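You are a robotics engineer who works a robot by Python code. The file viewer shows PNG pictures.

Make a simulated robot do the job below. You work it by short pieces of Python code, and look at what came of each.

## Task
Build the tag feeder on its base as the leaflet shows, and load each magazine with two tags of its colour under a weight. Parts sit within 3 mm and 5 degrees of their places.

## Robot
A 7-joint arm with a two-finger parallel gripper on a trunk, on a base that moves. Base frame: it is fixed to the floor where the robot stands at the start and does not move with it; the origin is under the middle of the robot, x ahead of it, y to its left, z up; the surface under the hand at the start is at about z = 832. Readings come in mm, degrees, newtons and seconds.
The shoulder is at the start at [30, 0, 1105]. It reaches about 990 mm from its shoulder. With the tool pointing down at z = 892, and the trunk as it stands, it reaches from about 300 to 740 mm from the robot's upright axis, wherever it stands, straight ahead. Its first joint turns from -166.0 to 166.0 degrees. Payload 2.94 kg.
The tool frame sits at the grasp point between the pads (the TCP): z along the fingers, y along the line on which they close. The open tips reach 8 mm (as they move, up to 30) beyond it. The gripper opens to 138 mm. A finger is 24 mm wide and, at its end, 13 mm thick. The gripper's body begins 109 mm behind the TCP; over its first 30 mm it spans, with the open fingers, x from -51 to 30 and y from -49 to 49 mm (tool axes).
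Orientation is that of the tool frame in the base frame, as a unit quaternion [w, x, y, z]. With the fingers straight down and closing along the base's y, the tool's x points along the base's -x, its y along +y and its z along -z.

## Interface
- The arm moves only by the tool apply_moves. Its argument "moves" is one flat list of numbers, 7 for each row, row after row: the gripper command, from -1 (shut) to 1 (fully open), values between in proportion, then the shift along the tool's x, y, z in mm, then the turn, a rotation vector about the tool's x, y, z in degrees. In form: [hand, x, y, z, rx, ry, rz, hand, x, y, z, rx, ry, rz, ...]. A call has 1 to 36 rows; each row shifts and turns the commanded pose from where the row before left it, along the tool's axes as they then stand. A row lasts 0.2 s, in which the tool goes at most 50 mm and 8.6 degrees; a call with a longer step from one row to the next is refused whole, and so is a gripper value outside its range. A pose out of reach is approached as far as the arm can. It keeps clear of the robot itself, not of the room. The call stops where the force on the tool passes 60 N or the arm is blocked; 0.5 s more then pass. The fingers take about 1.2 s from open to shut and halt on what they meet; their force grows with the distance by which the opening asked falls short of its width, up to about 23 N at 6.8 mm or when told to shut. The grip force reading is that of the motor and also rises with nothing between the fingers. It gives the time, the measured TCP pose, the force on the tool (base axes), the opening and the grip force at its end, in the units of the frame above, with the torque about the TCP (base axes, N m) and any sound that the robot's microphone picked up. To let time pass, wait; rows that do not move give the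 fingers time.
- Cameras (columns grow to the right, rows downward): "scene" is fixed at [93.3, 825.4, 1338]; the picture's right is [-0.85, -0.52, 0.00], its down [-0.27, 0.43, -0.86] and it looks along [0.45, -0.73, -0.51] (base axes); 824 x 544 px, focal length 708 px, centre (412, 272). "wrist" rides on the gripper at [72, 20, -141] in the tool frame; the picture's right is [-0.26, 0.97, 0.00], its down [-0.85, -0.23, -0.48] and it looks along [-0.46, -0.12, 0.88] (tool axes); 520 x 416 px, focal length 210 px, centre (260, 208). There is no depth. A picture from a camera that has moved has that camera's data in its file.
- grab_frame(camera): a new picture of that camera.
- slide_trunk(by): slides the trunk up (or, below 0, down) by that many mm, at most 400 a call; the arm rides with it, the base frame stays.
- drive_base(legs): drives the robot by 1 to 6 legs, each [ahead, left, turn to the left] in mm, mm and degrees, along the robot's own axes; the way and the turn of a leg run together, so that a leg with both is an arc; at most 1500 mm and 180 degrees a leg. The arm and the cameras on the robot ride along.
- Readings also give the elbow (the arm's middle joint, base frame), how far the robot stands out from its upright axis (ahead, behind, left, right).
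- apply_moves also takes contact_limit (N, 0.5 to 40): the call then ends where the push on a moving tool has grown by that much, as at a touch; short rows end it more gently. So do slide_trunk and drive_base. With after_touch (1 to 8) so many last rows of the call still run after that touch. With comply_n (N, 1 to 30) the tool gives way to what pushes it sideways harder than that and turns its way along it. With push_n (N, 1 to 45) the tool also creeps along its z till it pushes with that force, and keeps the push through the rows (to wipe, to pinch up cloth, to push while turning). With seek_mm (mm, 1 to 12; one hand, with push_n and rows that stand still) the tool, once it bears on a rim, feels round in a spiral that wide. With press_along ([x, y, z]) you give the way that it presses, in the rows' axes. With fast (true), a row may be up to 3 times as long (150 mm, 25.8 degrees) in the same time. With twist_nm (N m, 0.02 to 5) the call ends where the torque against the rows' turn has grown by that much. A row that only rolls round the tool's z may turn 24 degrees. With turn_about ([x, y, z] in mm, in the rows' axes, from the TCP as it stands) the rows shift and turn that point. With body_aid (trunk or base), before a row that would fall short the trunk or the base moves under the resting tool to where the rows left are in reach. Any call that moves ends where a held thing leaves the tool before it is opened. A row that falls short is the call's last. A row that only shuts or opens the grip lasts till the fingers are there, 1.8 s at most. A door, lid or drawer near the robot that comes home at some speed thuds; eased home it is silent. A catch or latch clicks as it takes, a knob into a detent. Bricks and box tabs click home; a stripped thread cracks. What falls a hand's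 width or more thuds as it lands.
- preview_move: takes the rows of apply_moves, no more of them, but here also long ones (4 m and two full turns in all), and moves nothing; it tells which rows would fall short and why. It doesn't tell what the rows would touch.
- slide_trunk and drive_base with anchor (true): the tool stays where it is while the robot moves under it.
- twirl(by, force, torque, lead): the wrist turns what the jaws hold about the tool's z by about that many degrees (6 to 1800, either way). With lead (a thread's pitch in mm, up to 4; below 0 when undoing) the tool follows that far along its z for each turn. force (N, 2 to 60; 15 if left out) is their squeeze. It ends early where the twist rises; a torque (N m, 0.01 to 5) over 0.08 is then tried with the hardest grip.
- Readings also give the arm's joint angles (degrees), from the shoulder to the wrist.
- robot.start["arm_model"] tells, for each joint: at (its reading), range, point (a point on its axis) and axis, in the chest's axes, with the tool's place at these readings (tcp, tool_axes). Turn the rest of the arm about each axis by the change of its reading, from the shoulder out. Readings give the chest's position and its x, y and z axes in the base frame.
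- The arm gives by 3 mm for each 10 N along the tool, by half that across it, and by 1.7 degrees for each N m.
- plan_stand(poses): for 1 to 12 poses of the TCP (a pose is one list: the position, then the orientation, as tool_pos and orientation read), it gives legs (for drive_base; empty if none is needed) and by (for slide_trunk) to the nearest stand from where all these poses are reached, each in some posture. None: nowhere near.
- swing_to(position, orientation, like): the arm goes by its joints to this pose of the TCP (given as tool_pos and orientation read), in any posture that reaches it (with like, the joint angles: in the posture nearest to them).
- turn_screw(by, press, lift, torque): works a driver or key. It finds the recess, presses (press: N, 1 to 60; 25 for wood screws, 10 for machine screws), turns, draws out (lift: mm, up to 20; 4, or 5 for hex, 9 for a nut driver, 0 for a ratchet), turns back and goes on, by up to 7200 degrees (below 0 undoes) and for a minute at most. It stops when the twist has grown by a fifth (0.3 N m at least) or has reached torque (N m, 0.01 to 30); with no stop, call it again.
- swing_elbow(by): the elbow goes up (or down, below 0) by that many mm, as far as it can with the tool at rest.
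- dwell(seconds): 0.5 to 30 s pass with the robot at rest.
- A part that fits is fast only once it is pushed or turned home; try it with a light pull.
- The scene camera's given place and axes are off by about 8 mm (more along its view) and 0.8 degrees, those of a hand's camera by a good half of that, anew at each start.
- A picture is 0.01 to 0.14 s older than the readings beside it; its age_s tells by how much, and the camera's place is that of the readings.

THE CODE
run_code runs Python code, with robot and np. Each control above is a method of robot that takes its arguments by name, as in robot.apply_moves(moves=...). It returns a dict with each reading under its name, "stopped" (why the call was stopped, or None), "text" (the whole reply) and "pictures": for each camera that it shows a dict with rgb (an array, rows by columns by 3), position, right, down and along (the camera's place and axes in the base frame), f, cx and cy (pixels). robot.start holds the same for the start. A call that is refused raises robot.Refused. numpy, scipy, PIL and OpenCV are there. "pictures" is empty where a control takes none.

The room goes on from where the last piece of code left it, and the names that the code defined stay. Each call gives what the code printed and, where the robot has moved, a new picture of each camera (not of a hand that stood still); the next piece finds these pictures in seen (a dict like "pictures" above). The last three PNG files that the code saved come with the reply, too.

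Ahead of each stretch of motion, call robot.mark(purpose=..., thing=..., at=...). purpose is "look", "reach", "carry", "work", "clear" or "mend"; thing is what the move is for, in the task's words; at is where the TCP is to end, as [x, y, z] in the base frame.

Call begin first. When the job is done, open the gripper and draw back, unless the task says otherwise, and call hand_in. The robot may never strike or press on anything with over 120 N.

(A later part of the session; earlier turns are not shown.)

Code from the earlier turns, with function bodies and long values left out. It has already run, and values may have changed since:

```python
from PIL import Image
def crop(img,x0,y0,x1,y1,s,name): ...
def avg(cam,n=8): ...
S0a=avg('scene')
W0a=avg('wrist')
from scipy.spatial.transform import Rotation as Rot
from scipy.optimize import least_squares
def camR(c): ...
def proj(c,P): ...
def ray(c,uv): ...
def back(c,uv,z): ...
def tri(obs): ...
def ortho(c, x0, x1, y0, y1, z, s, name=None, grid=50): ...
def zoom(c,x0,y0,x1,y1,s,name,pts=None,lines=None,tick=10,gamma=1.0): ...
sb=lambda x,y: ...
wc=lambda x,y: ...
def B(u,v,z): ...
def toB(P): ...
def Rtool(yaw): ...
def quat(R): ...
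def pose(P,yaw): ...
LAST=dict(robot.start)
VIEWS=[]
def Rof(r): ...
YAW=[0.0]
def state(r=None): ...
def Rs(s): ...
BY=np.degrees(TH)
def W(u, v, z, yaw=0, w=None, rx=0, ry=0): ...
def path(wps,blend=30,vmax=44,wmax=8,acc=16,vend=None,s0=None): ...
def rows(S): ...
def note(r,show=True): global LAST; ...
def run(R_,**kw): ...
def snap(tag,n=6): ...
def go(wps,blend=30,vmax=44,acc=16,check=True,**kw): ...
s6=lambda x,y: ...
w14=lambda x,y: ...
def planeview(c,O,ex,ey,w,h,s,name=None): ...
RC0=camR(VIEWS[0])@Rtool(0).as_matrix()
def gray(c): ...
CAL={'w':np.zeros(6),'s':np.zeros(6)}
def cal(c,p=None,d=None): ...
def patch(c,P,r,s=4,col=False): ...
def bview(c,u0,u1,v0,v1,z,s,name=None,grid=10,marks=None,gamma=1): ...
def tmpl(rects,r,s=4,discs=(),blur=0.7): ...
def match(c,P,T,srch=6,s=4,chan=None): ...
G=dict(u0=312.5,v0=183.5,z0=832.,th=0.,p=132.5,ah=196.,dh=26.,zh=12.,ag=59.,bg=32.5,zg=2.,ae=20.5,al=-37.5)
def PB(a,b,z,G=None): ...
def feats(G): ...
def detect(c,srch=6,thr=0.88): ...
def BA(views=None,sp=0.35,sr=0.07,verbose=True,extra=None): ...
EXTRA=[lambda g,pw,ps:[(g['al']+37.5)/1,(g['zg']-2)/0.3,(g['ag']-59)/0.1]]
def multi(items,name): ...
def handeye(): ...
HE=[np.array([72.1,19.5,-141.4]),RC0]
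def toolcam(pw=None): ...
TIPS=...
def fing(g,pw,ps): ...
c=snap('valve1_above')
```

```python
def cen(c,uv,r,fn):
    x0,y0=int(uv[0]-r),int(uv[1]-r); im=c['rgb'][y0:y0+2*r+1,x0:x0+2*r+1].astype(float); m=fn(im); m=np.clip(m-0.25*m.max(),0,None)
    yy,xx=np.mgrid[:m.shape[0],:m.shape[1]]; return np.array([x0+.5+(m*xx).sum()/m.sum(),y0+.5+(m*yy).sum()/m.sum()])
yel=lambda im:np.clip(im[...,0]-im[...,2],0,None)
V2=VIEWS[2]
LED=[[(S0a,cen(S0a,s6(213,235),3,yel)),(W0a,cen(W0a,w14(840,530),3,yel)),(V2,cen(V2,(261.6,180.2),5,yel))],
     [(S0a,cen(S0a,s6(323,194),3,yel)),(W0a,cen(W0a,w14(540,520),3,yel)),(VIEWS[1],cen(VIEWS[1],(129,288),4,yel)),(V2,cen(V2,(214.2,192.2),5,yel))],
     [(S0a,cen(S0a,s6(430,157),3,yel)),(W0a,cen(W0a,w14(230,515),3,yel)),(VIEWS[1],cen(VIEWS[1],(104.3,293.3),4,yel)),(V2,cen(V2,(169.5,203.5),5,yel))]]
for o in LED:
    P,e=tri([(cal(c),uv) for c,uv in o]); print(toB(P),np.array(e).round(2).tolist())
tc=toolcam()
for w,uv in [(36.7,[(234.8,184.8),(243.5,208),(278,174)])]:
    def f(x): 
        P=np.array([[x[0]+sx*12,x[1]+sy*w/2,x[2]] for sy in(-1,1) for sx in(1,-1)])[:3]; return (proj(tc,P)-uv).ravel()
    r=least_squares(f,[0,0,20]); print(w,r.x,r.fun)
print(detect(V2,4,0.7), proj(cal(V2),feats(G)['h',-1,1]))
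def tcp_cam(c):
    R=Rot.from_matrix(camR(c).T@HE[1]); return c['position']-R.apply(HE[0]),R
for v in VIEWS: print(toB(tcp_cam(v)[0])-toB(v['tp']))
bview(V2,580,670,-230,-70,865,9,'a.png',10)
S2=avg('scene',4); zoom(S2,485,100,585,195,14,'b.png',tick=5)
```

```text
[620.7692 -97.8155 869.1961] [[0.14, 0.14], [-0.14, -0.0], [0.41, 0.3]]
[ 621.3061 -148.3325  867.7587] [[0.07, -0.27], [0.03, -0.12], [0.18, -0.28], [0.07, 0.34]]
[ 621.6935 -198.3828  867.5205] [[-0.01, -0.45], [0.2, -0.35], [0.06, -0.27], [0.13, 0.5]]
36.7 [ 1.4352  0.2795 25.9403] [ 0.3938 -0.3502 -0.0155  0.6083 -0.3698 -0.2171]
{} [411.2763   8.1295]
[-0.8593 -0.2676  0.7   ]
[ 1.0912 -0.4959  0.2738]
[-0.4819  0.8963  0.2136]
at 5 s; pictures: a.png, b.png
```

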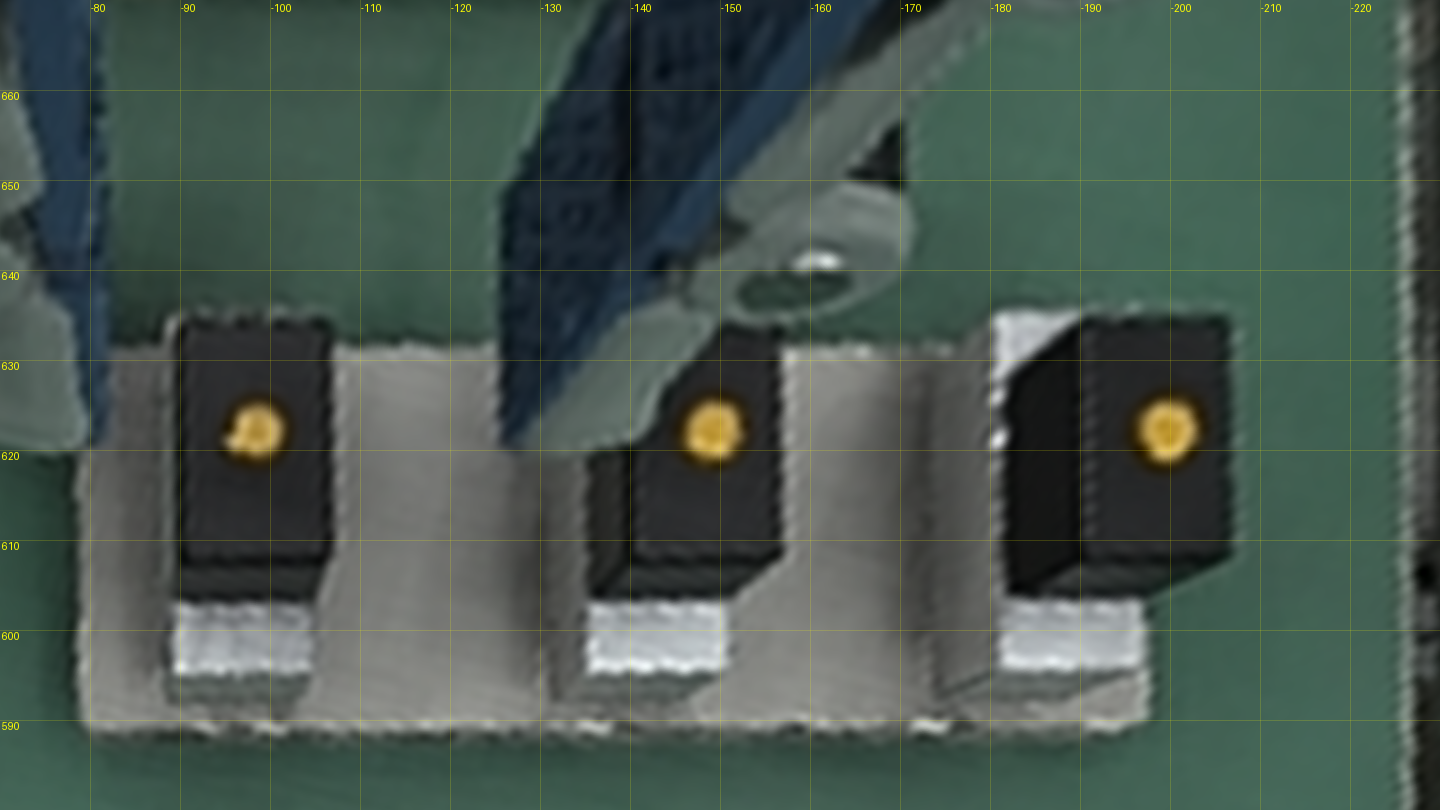

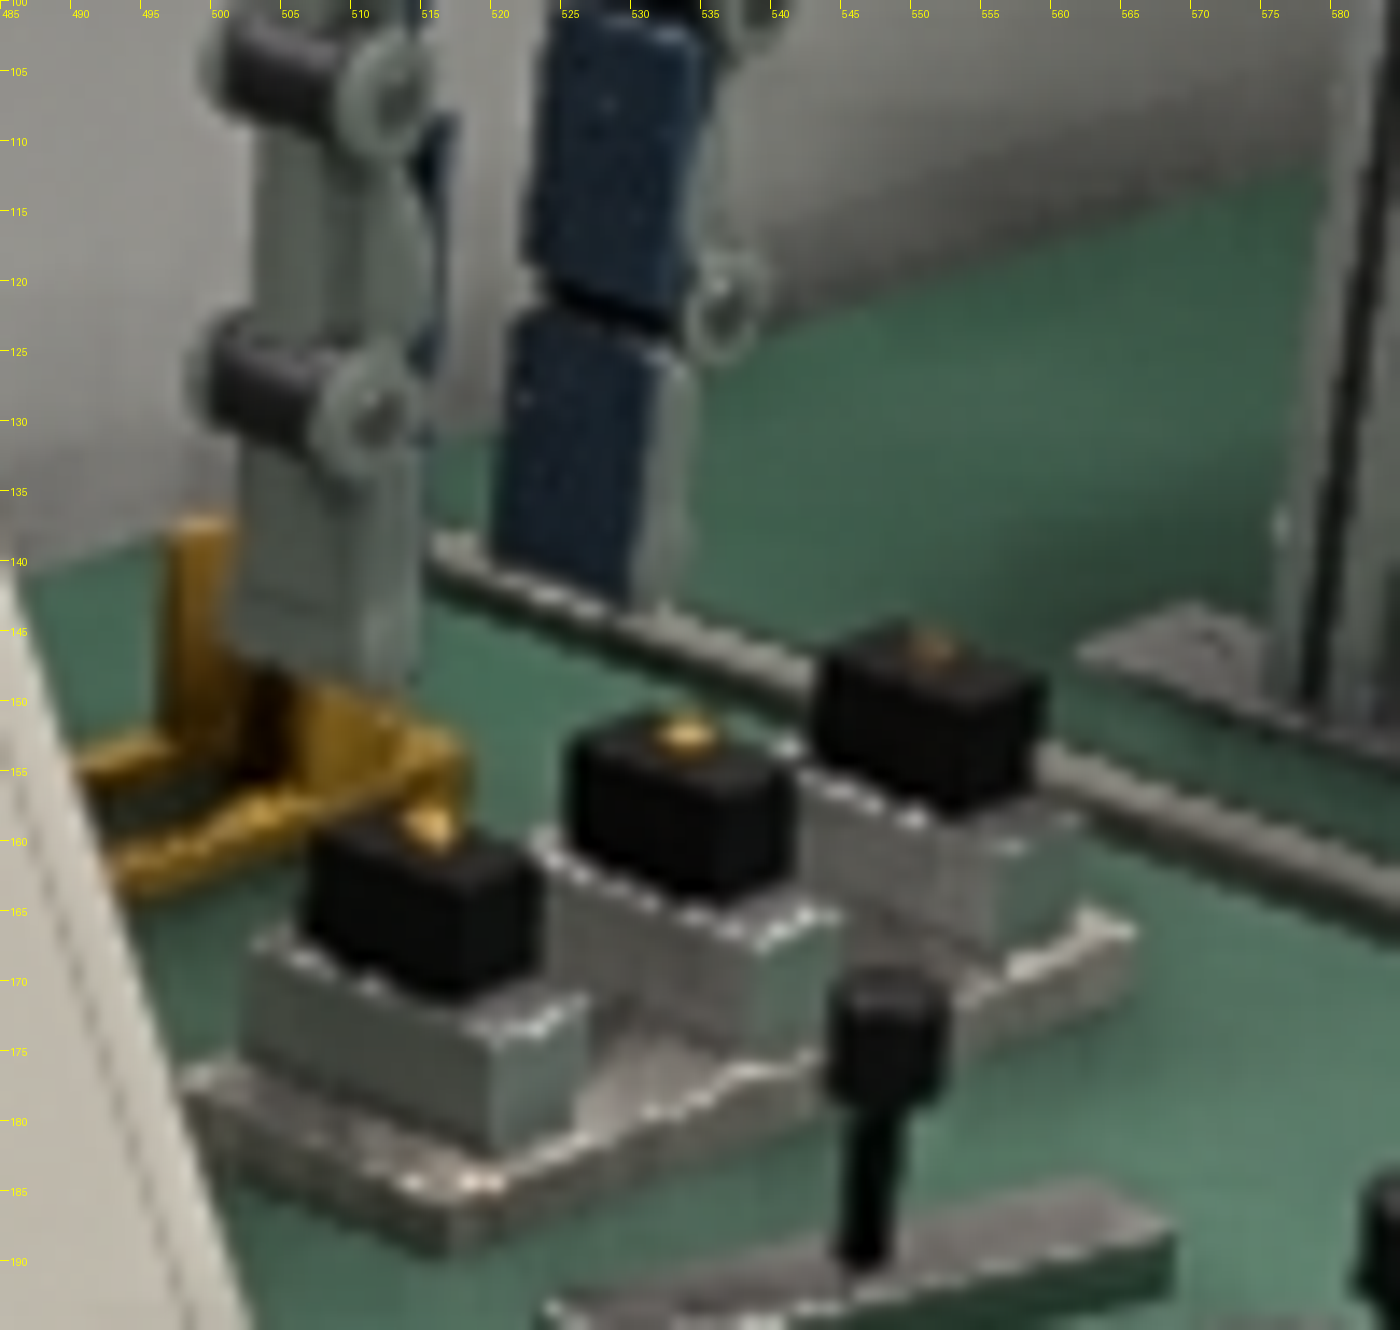

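```python
zoom(V2,290,0,520,110,6,'a.png',pts=[proj(cal(V2),feats(G)['h',-1,1])])
bview(V2,480,580,-40,120,843.5,9,'b.png',10)
bview(VIEWS[1],480,580,-40,120,843.5,9,'c.png',10)
```

```text
at 5 s; pictures: a.png, b.png, c.png
```

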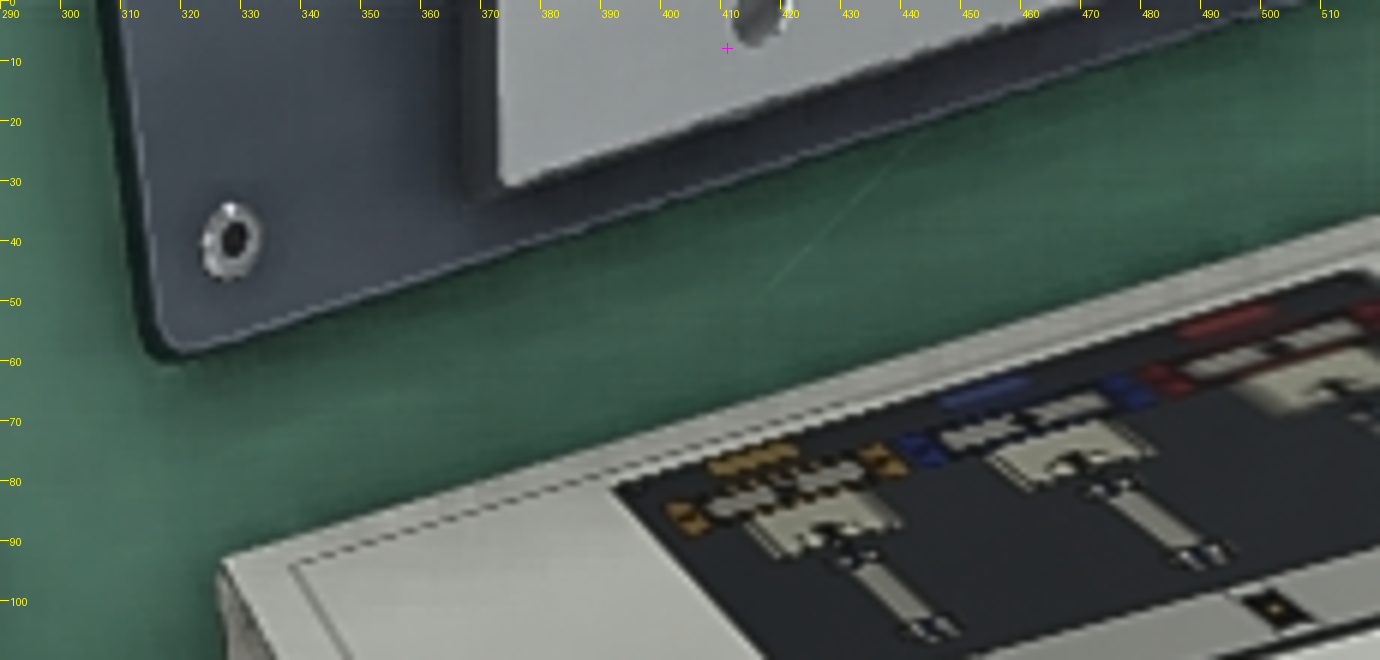

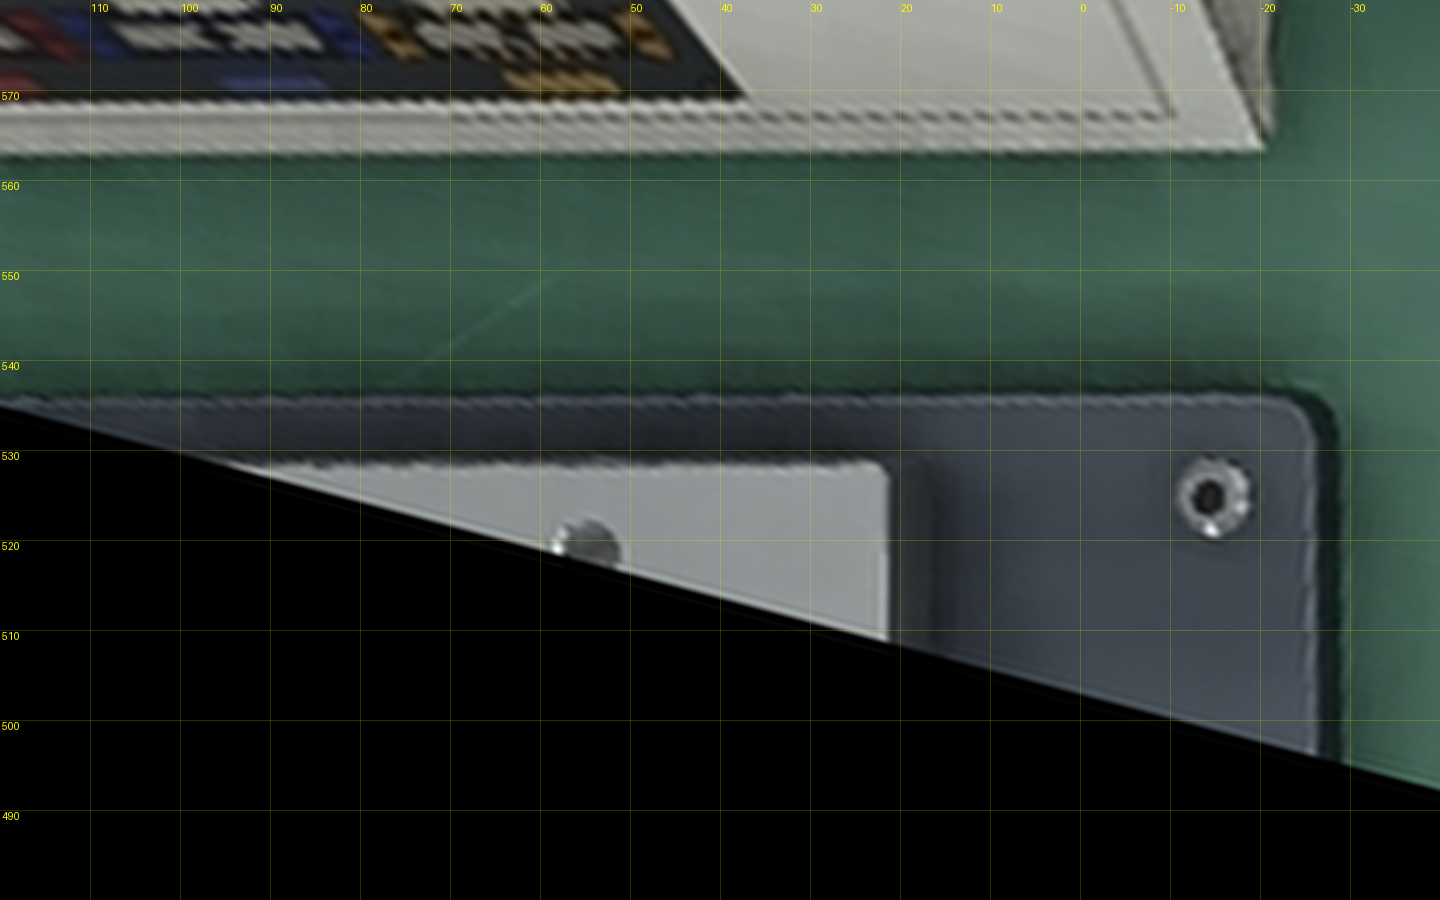

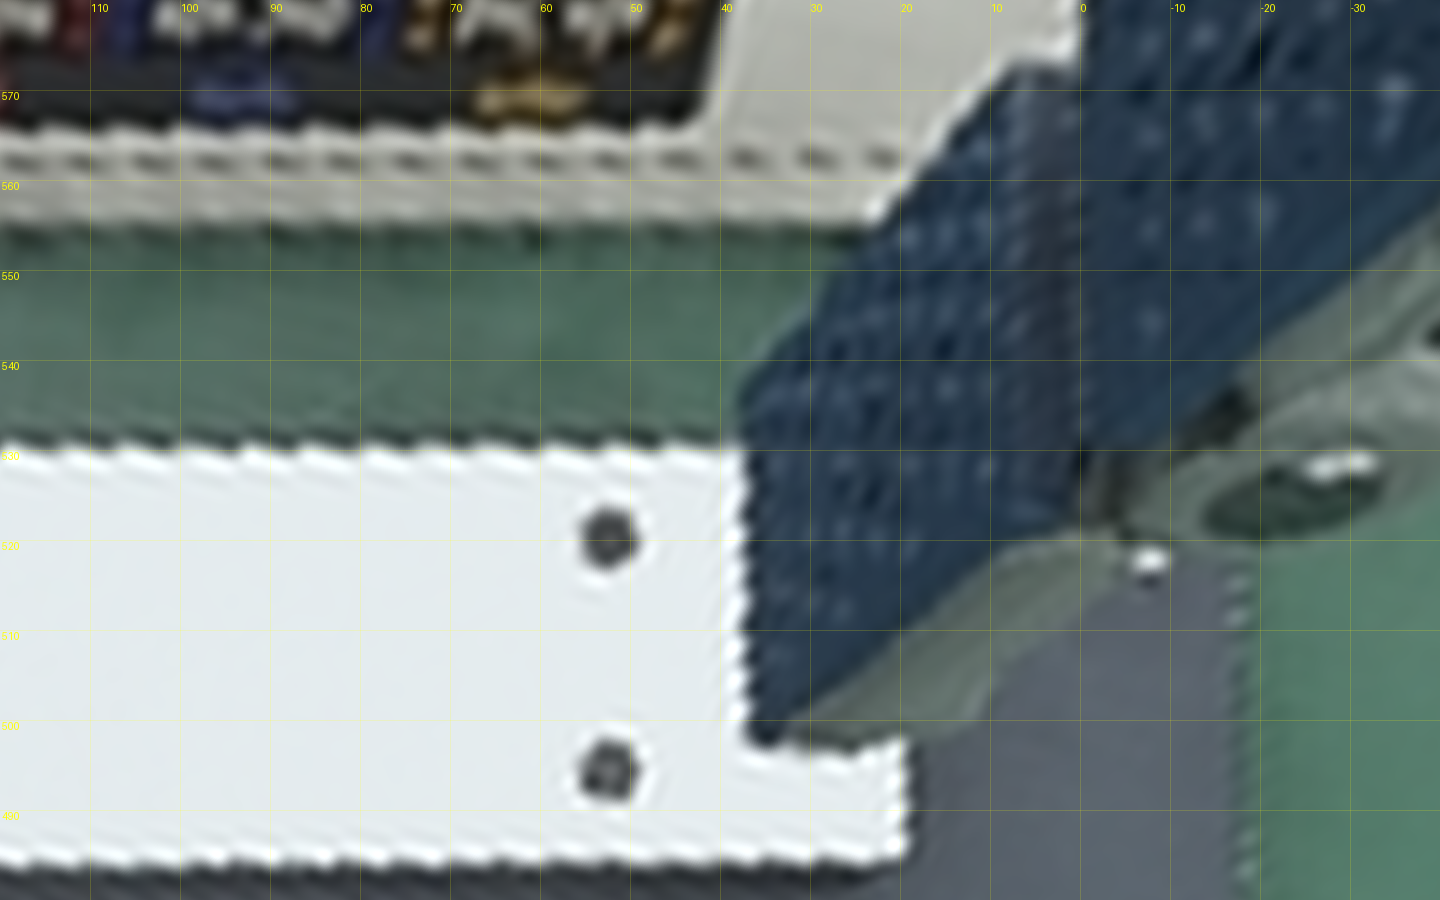

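```python
def cstate(c=None):
    if c is None: c=robot.grab_frame(camera='wrist')['pictures']['wrist']
    P,R=tcp_cam(c); d=c.get('d')
    if d is not None:
        D=Rot.from_rotvec(d[3:],degrees=True); P=c['position']+d[:3]+D.apply(P-c['position']); R=D*R
    return state({'tool_pos':P,'orientation':quat(R)})
def go(wps,blend=30,vmax=44,acc=16,check=True,s0=None,pre=(),post=(),**kw):
    S=path(wps,blend,vmax,acc=acc,s0=s0); R_=np.array([*pre,*rows(S),*post],float)
    if check:
        t=robot.preview_move(moves=[float(x) for x in R_[:36].ravel()])['text']
        if 'every row is in reach' not in t:
            print('PREVIEW:',t)
            if check!='force': raise RuntimeError('not in reach')
    YAW[0]=S[-1][3]
    return run(R_,**kw)
def grow(w): return [w/69-1,0,0,0,0,0,0]
def pc(s): return np.r_[toB(s[:3]),s[3]-BY,s[4:]]
s=cstate(V2); print(pc(s))
robot.mark(purpose='reach',thing='valve',at=[float(x) for x in B(621.3,-98.3,871)])
go([W(621.3,-98.3,900,0,34),W(621.3,-98.3,871,0,30)],s0=s,blend=10,vmax=25,acc=10,post=[grow(0)])
c=snap('valve1_grip'); print(pc(cstate(c))); zoom(c,190,130,330,270,10,'a.png')
```

```text
[ 621.1116 -100.2324  924.3136   -0.1765   -0.1204   -0.0431   36.    ]
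t=7.0 uvz [623.8803 -99.0548 869.7   ] yaw 0.28 tilt [-0.1133  0.017 ] w 17.9 gf 22.8 F [ 0.1252 -0.0657 -0.4   ] T [ 0.028  -0.0227  0.02  ] J [ 16.  51. -19.  75.  17.  57. -21.] stop: None
    joints allow a turn about the tool's z of [220.0, -190.0]
[624.6036 -99.4954 869.852    0.3105  -0.0048  -0.0426   0.    ]
at 7 s; pictures: scene, wrist, a.png
```

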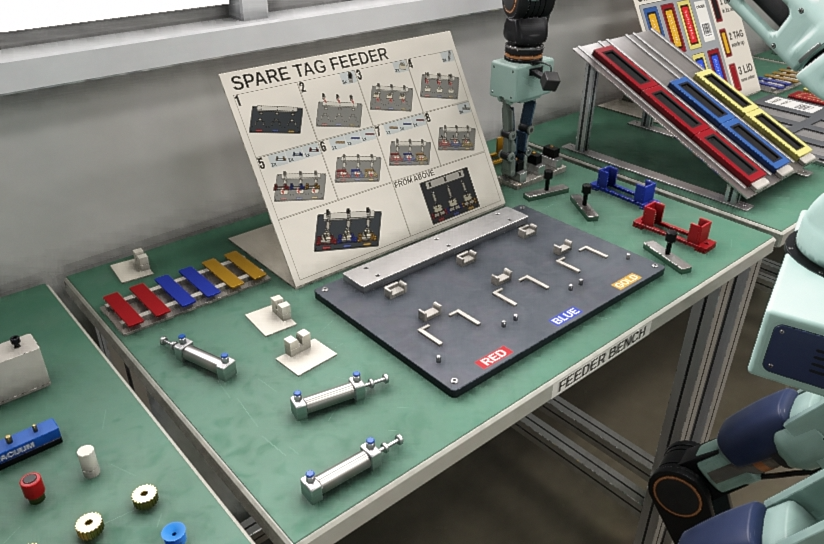

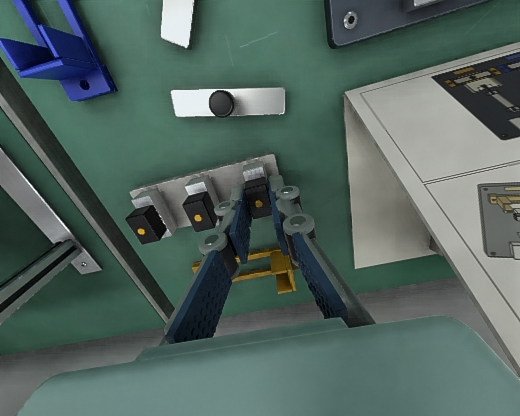

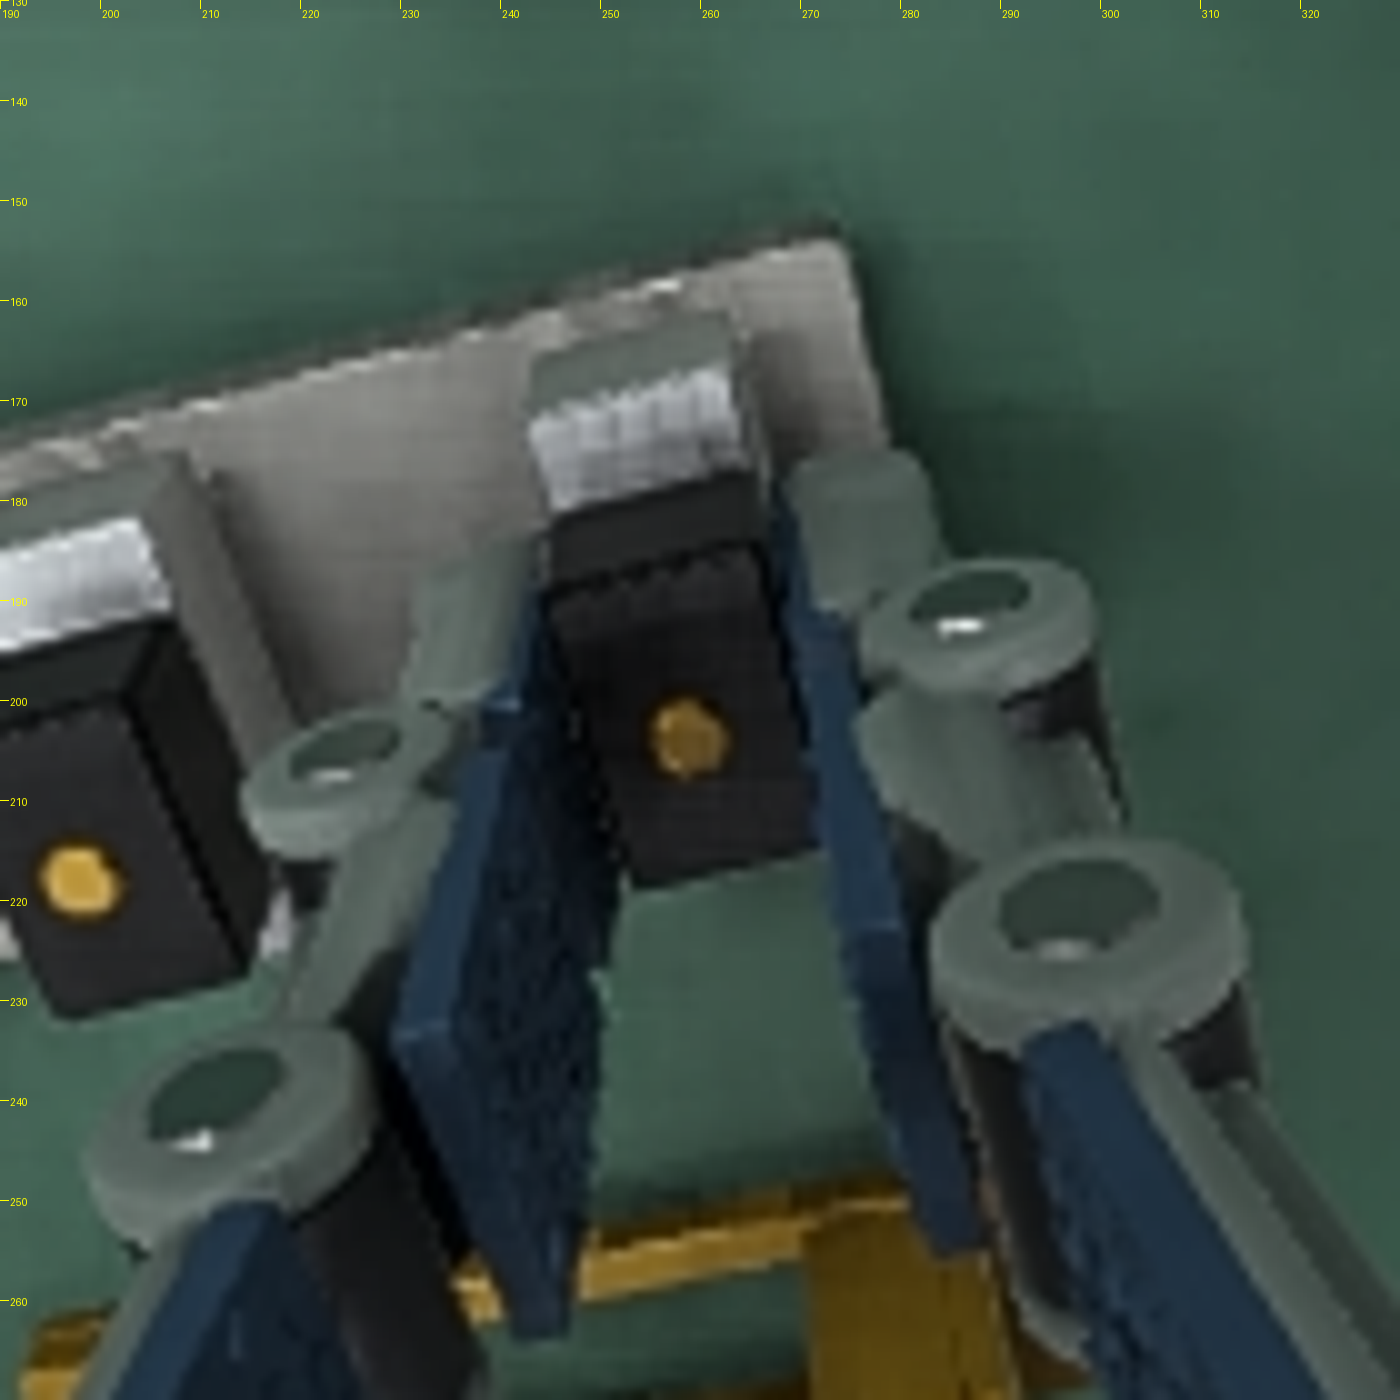

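```python
V3=VIEWS[3]
L3=[cen(V3,(259,203.8),6,yel),cen(V3,(198,218),6,yel),cen(V3,(141.5,231.5),6,yel)]
for i in range(3):
    print(toB(back(cal(V3),L3[i],867.5)),toB(back(cal(V2),LED[i][-1][1],867.5)),toB(tri([(cal(V3),L3[i]),(cal(V2),LED[i][-1][1])])[0]))
print(LAST['text'])
def fk(J):
    m=robot.start['arm_model']; p=np.array(m['tcp'],float); R=Rot.from_matrix(np.array(m['tool_axes']).T)
    for j in range(6,-1,-1):
        ax=np.array(m['axis'][j]); ax=ax/np.linalg.norm(ax); r=Rot.from_rotvec(ax*np.radians(J[j]-m['at'][j])); o=np.array(m['point'][j]); p=o+r.apply(p-o); R=r*R
    return p,R
print(toB(fk(LAST['joint angles'])[0]+np.array(LAST['chest position'])), toB(fk(robot.start['joint angles'])[0]+np.array(robot.start['chest position'])))
bview(V2,500,660,-220,40,830,6,'a.png',10);bview(V3,500,660,-220,40,830,6,'b.png',10)
```

```text
[622.216  -99.9158 867.5   ] [620.9841 -98.2725 867.5   ] [615.989  -97.6607 880.5429]
[ 622.4982 -149.419   867.5   ] [ 621.0259 -148.3566  867.5   ] [ 617.7543 -145.0675  876.7883]
[ 622.8432 -199.1553  867.5   ] [ 621.1251 -198.2617  867.5   ] [ 619.4577 -194.5477  873.3333]
time_s: 7.0
tool_pos: [566.2, -280.1, 869.7]
orientation: [0.0, 0.148, 0.989, 0.001]
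ft_force: [0.1, -0.1, -0.4]
torque: [0.02, -0.03, 0.02]
width: 17.9
grip_force: 22.8
joint angles: [16.5, 51.2, -18.7, 74.6, 17.4, 57.0, -21.2]
elbow: [315.6, -96.0, 1304.2]
joints allow a turn about the tool's z of: [220.0, -190.0]
trunk travel left (down, up): [-325.0, 129.0]
robot x, y, heading: [-2.3, 4.1, -0.1]
stands out: [620.0, 283.0, 283.0, 335.0]
chest position: [0.3, 1.5, 1104.5]
chest axes: [[1.0, 0.0, 0.0], [0.0, 1.0, 0.0], [0.0, 0.0, 1.0]]
[623.79   -97.1804 869.3427] [ 323.7125  288.5019 1093.8251]
at 7 s; pictures: a.png, b.png
```

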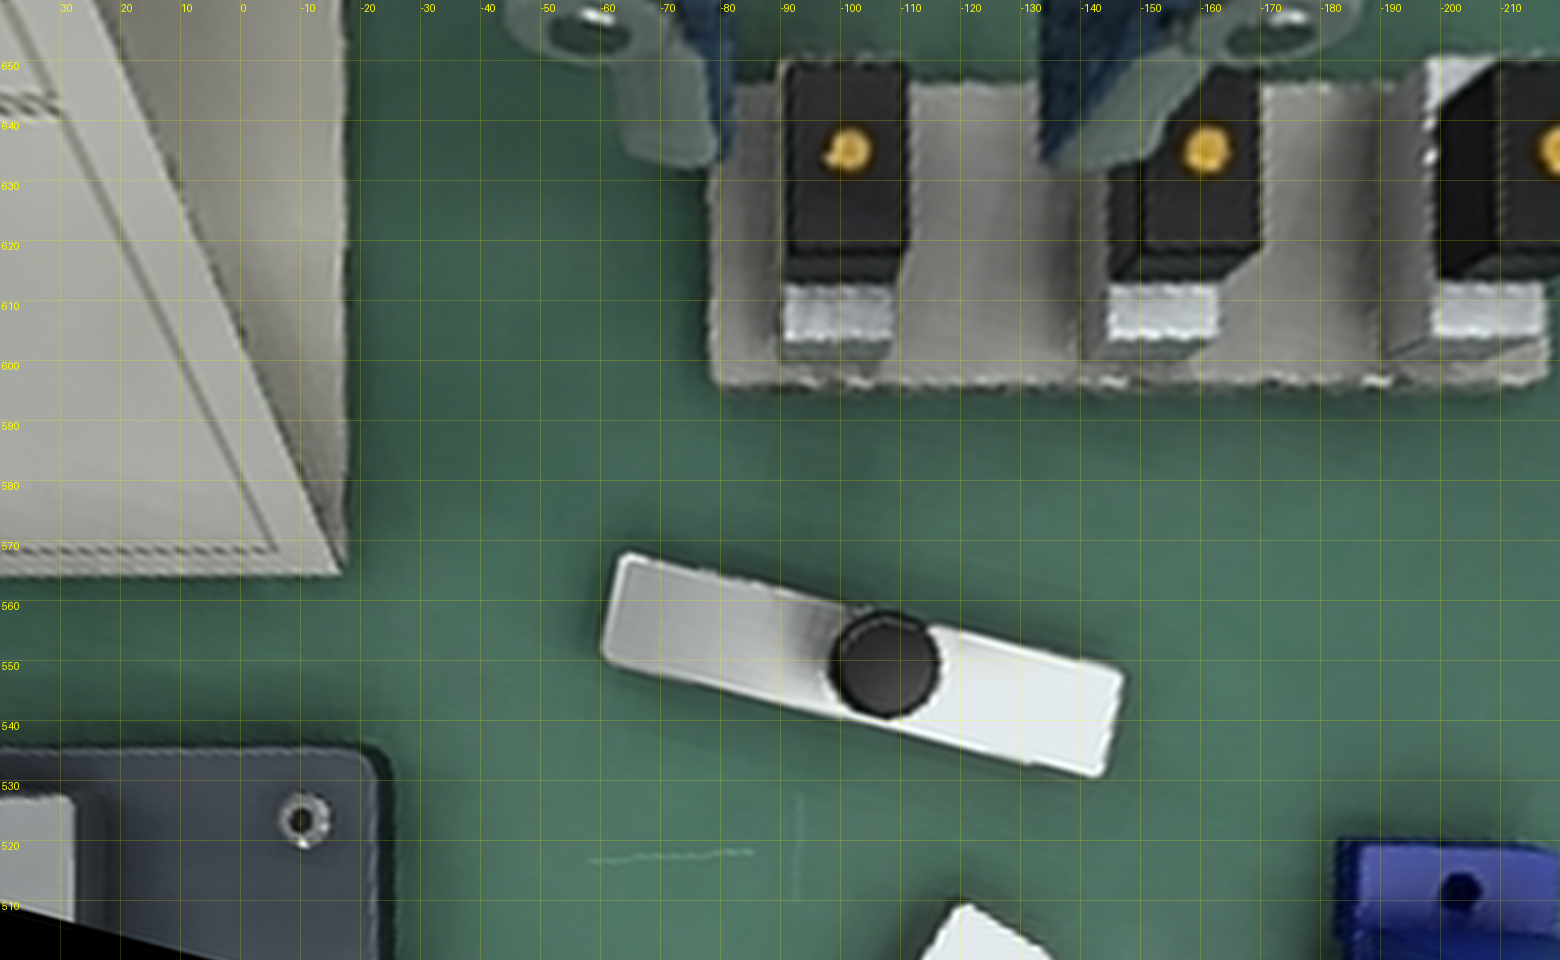

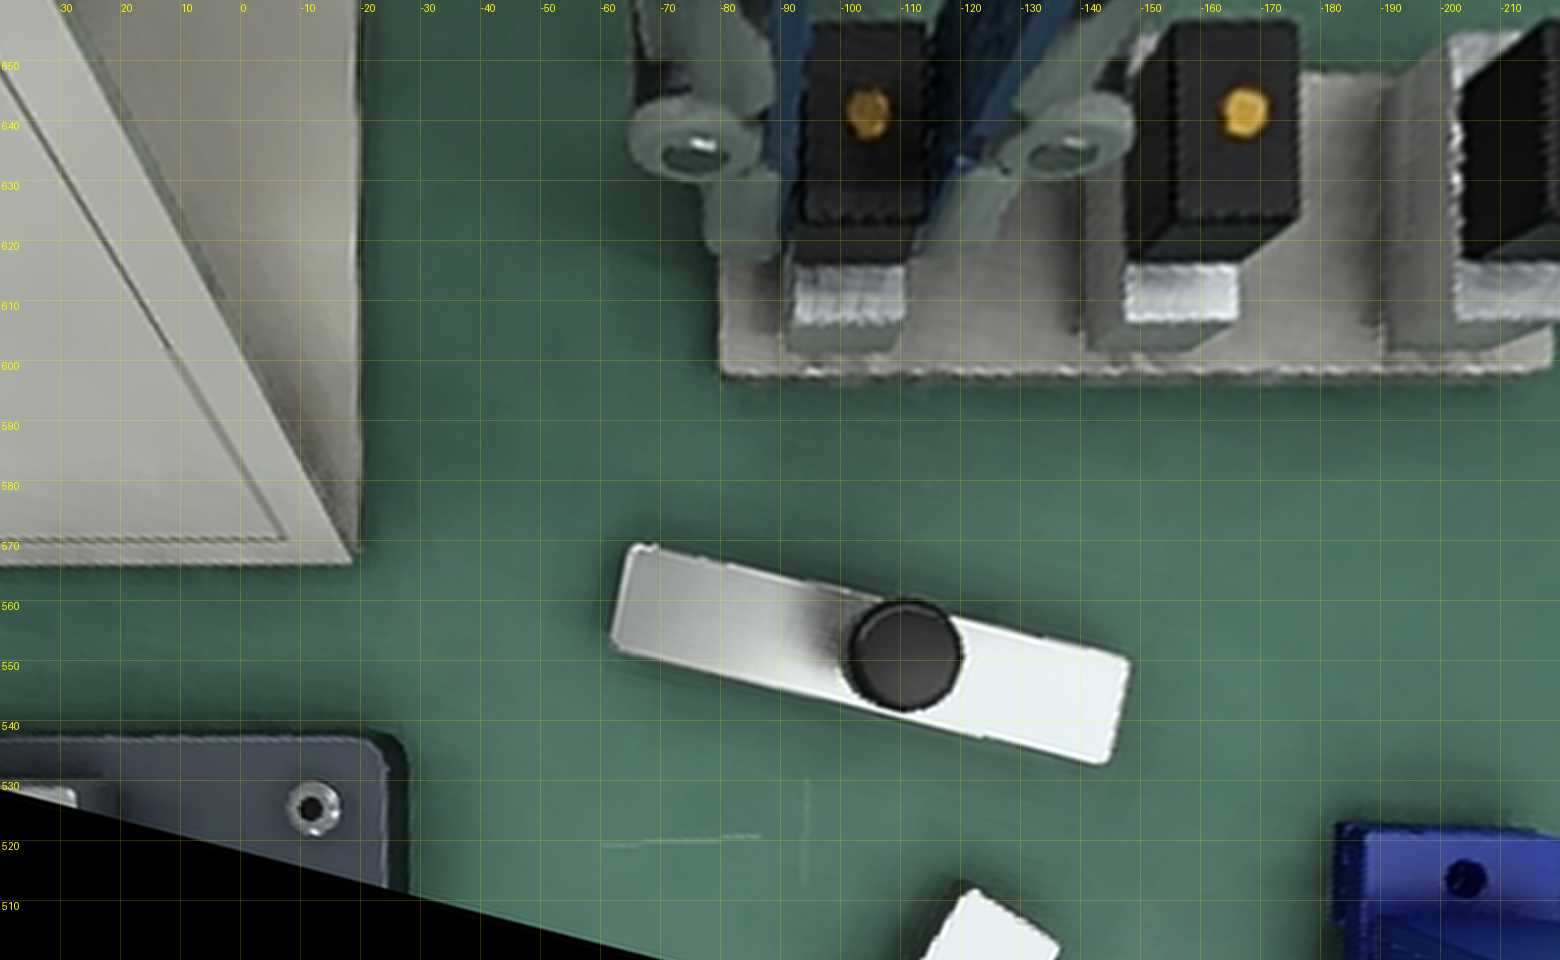

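```python
def fuse(c):
    if 'raw' not in c: c['raw']={k:np.array(c[k]) for k in('position','right','down','along')}
    raw=c['raw']; Ra=Rot.from_matrix(camR(raw).T@HE[1]); Pa=raw['position']-Ra.apply(HE[0])
    Rm=Rot.concatenate([Ra,c['R']]).mean(); Pm=(Pa+c['tp'])/2
    M=HE[1]@Rm.as_matrix().T
    c.update(position=Pm+Rm.apply(HE[0]),right=M[0],down=M[1],along=M[2]); return c
def snap(tag,n=6):
    c=avg('wrist',n); c['tp']=np.array(LAST['tool_pos']); c['R']=Rof(LAST); c['w']=LAST['width']; c['tag']=tag; VIEWS.append(c); fuse(c); return c
hole_V2=proj(cal(V2),B(518.6,54.8,843.5))
for v in VIEWS: fuse(v); v['d']=np.zeros(6)
robot.mark(purpose='carry',thing='valve',at=[float(x) for x in B(507,52,883)])
s=state(); p=pc(s)
go([W(p[0],p[1],928,0,0),W(540,-50,932,0,0),W(508,52,906,0,0)],blend=[22,40])
c=snap('valve1_hover'); zoom(c,60,20,520,300,3,'a.png',tick=20)
S3=avg('scene',4); zoom(S3,465,130,565,230,12,'b.png',tick=5)
```

```text
t=9.2 uvz [507.1163  51.5351 906.9   ] yaw -0.19 tilt [ 0.0784 -0.244 ] w 17.9 gf 23.0 F [ 0.1189 -0.3819  0.1   ] T [-0.0161 -0.0155  0.03  ] J [ -4.  31. -20. 105.  14.  46.  -6.] stop: None
    joints allow a turn about the tool's z of [210.0, -230.0]
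at 9 s; pictures: scene, wrist, a.png, b.png
```

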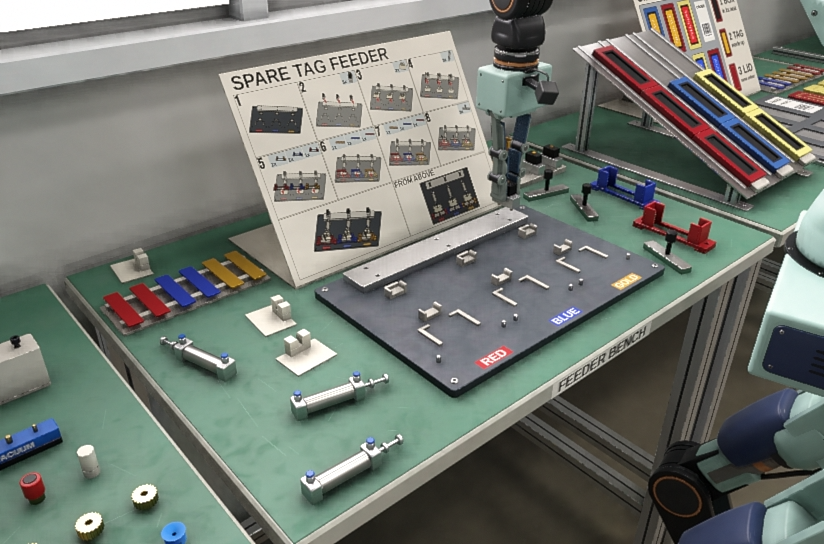

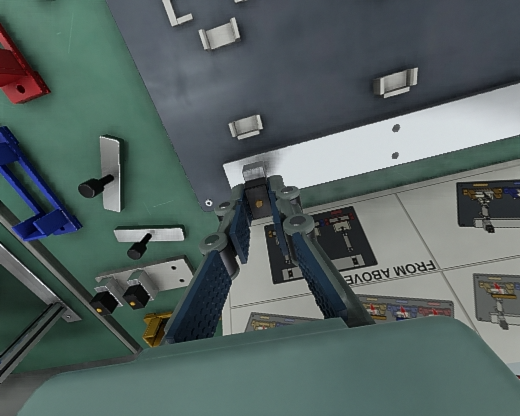

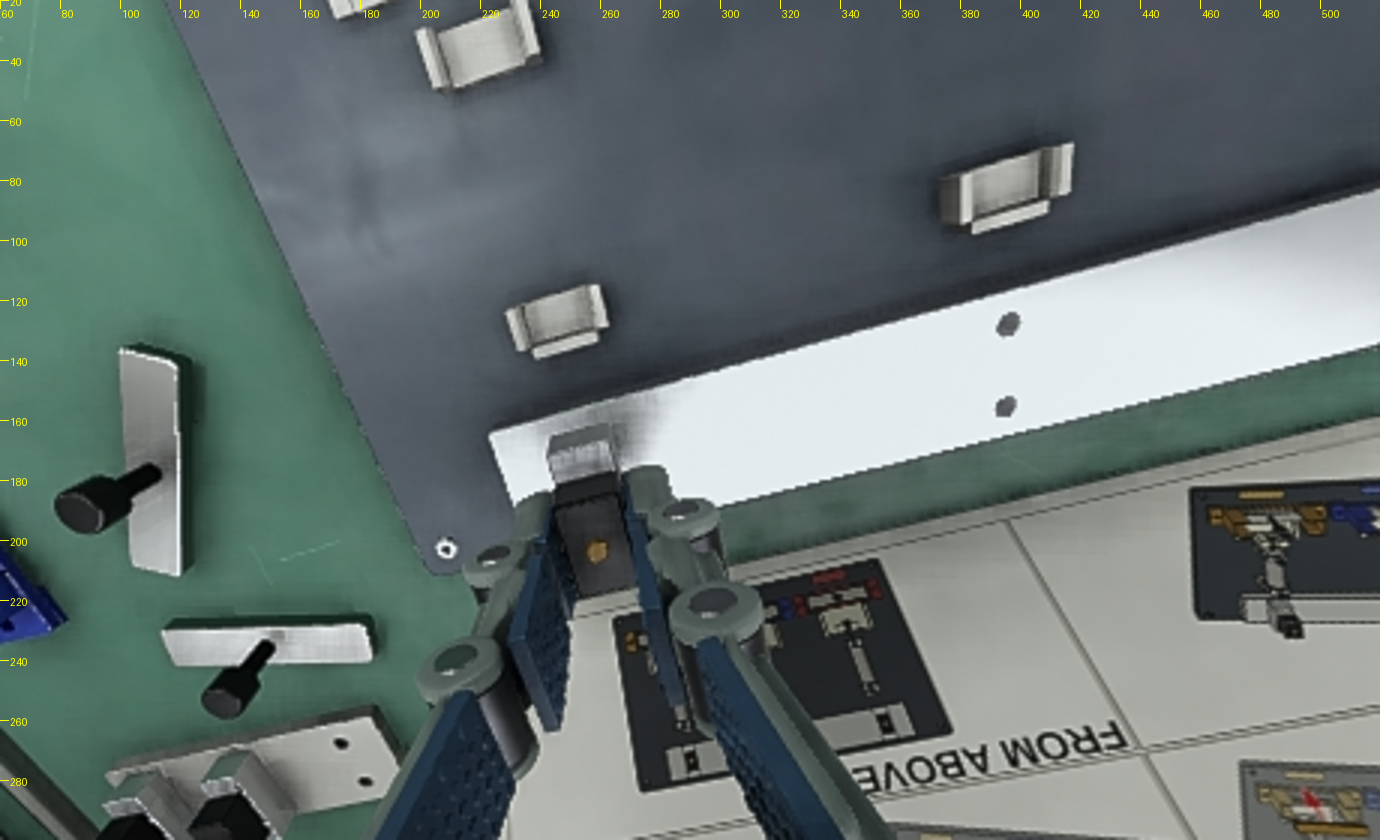

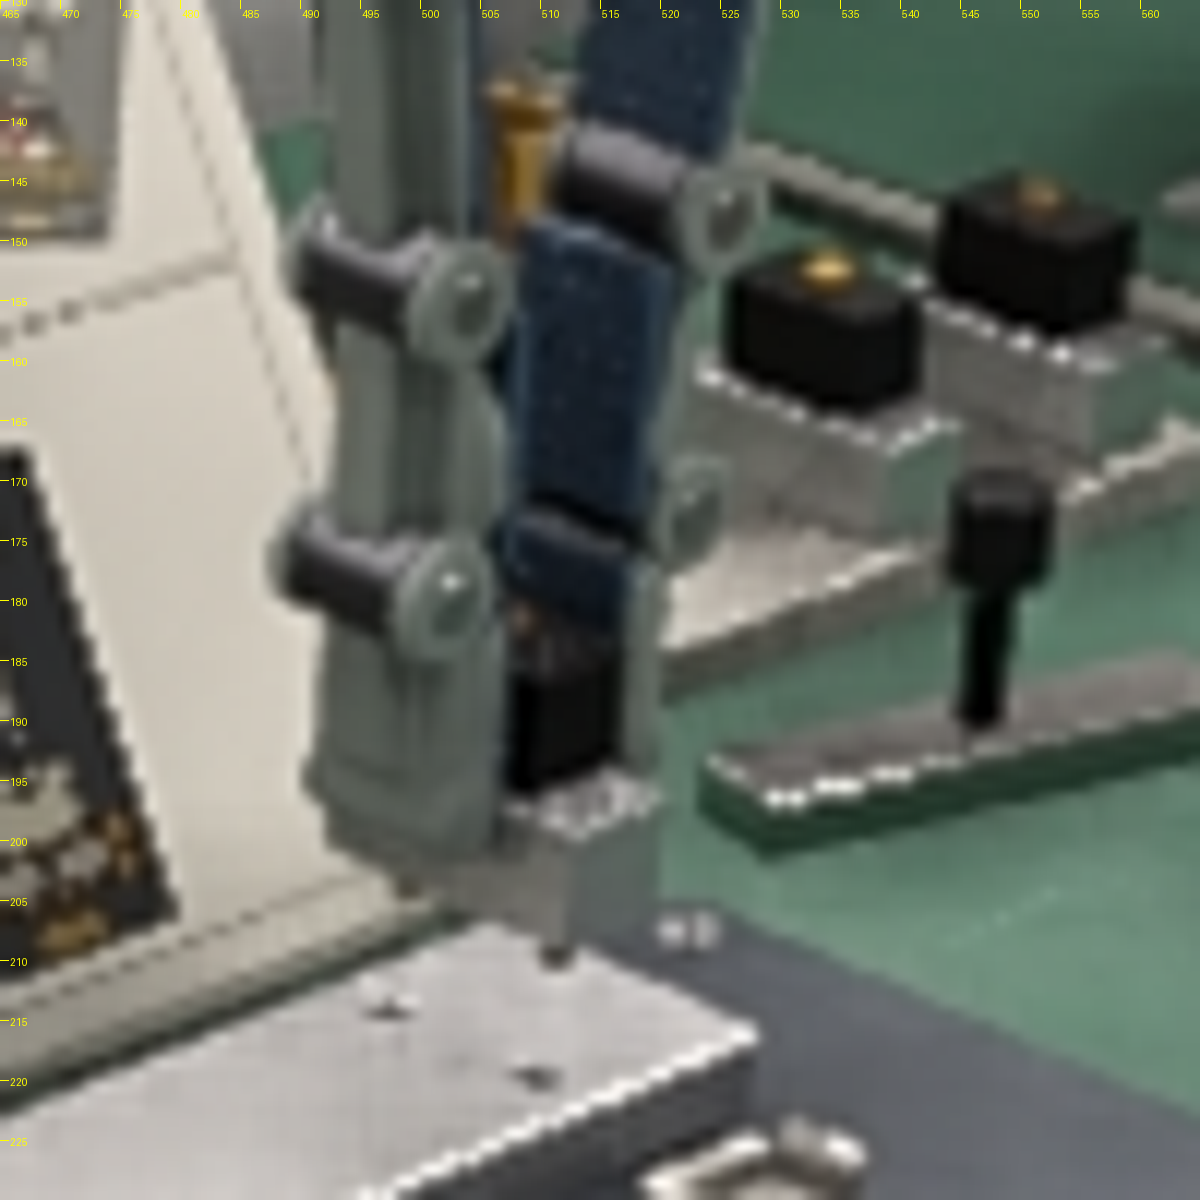

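```python
V4=VIEWS[4]
bview(V4,360,545,-30,230,846,6,'a.png',10)
multi([(V4,190,0,270,60,9,dict(tick=10)),(V4,222,100,272,150,9,dict(tick=10)),(V4,368,55,425,105,9,dict(tick=10))],'b.png')
multi([(S0a,378,275,412,302,16,dict(tick=5)),(S0a,412,296,446,326,16,dict(tick=5)),(S0a,425,345,455,368,16,dict(tick=5))],'c.png')
```

```text
at 9 s; pictures: a.png, b.png, c.png
```

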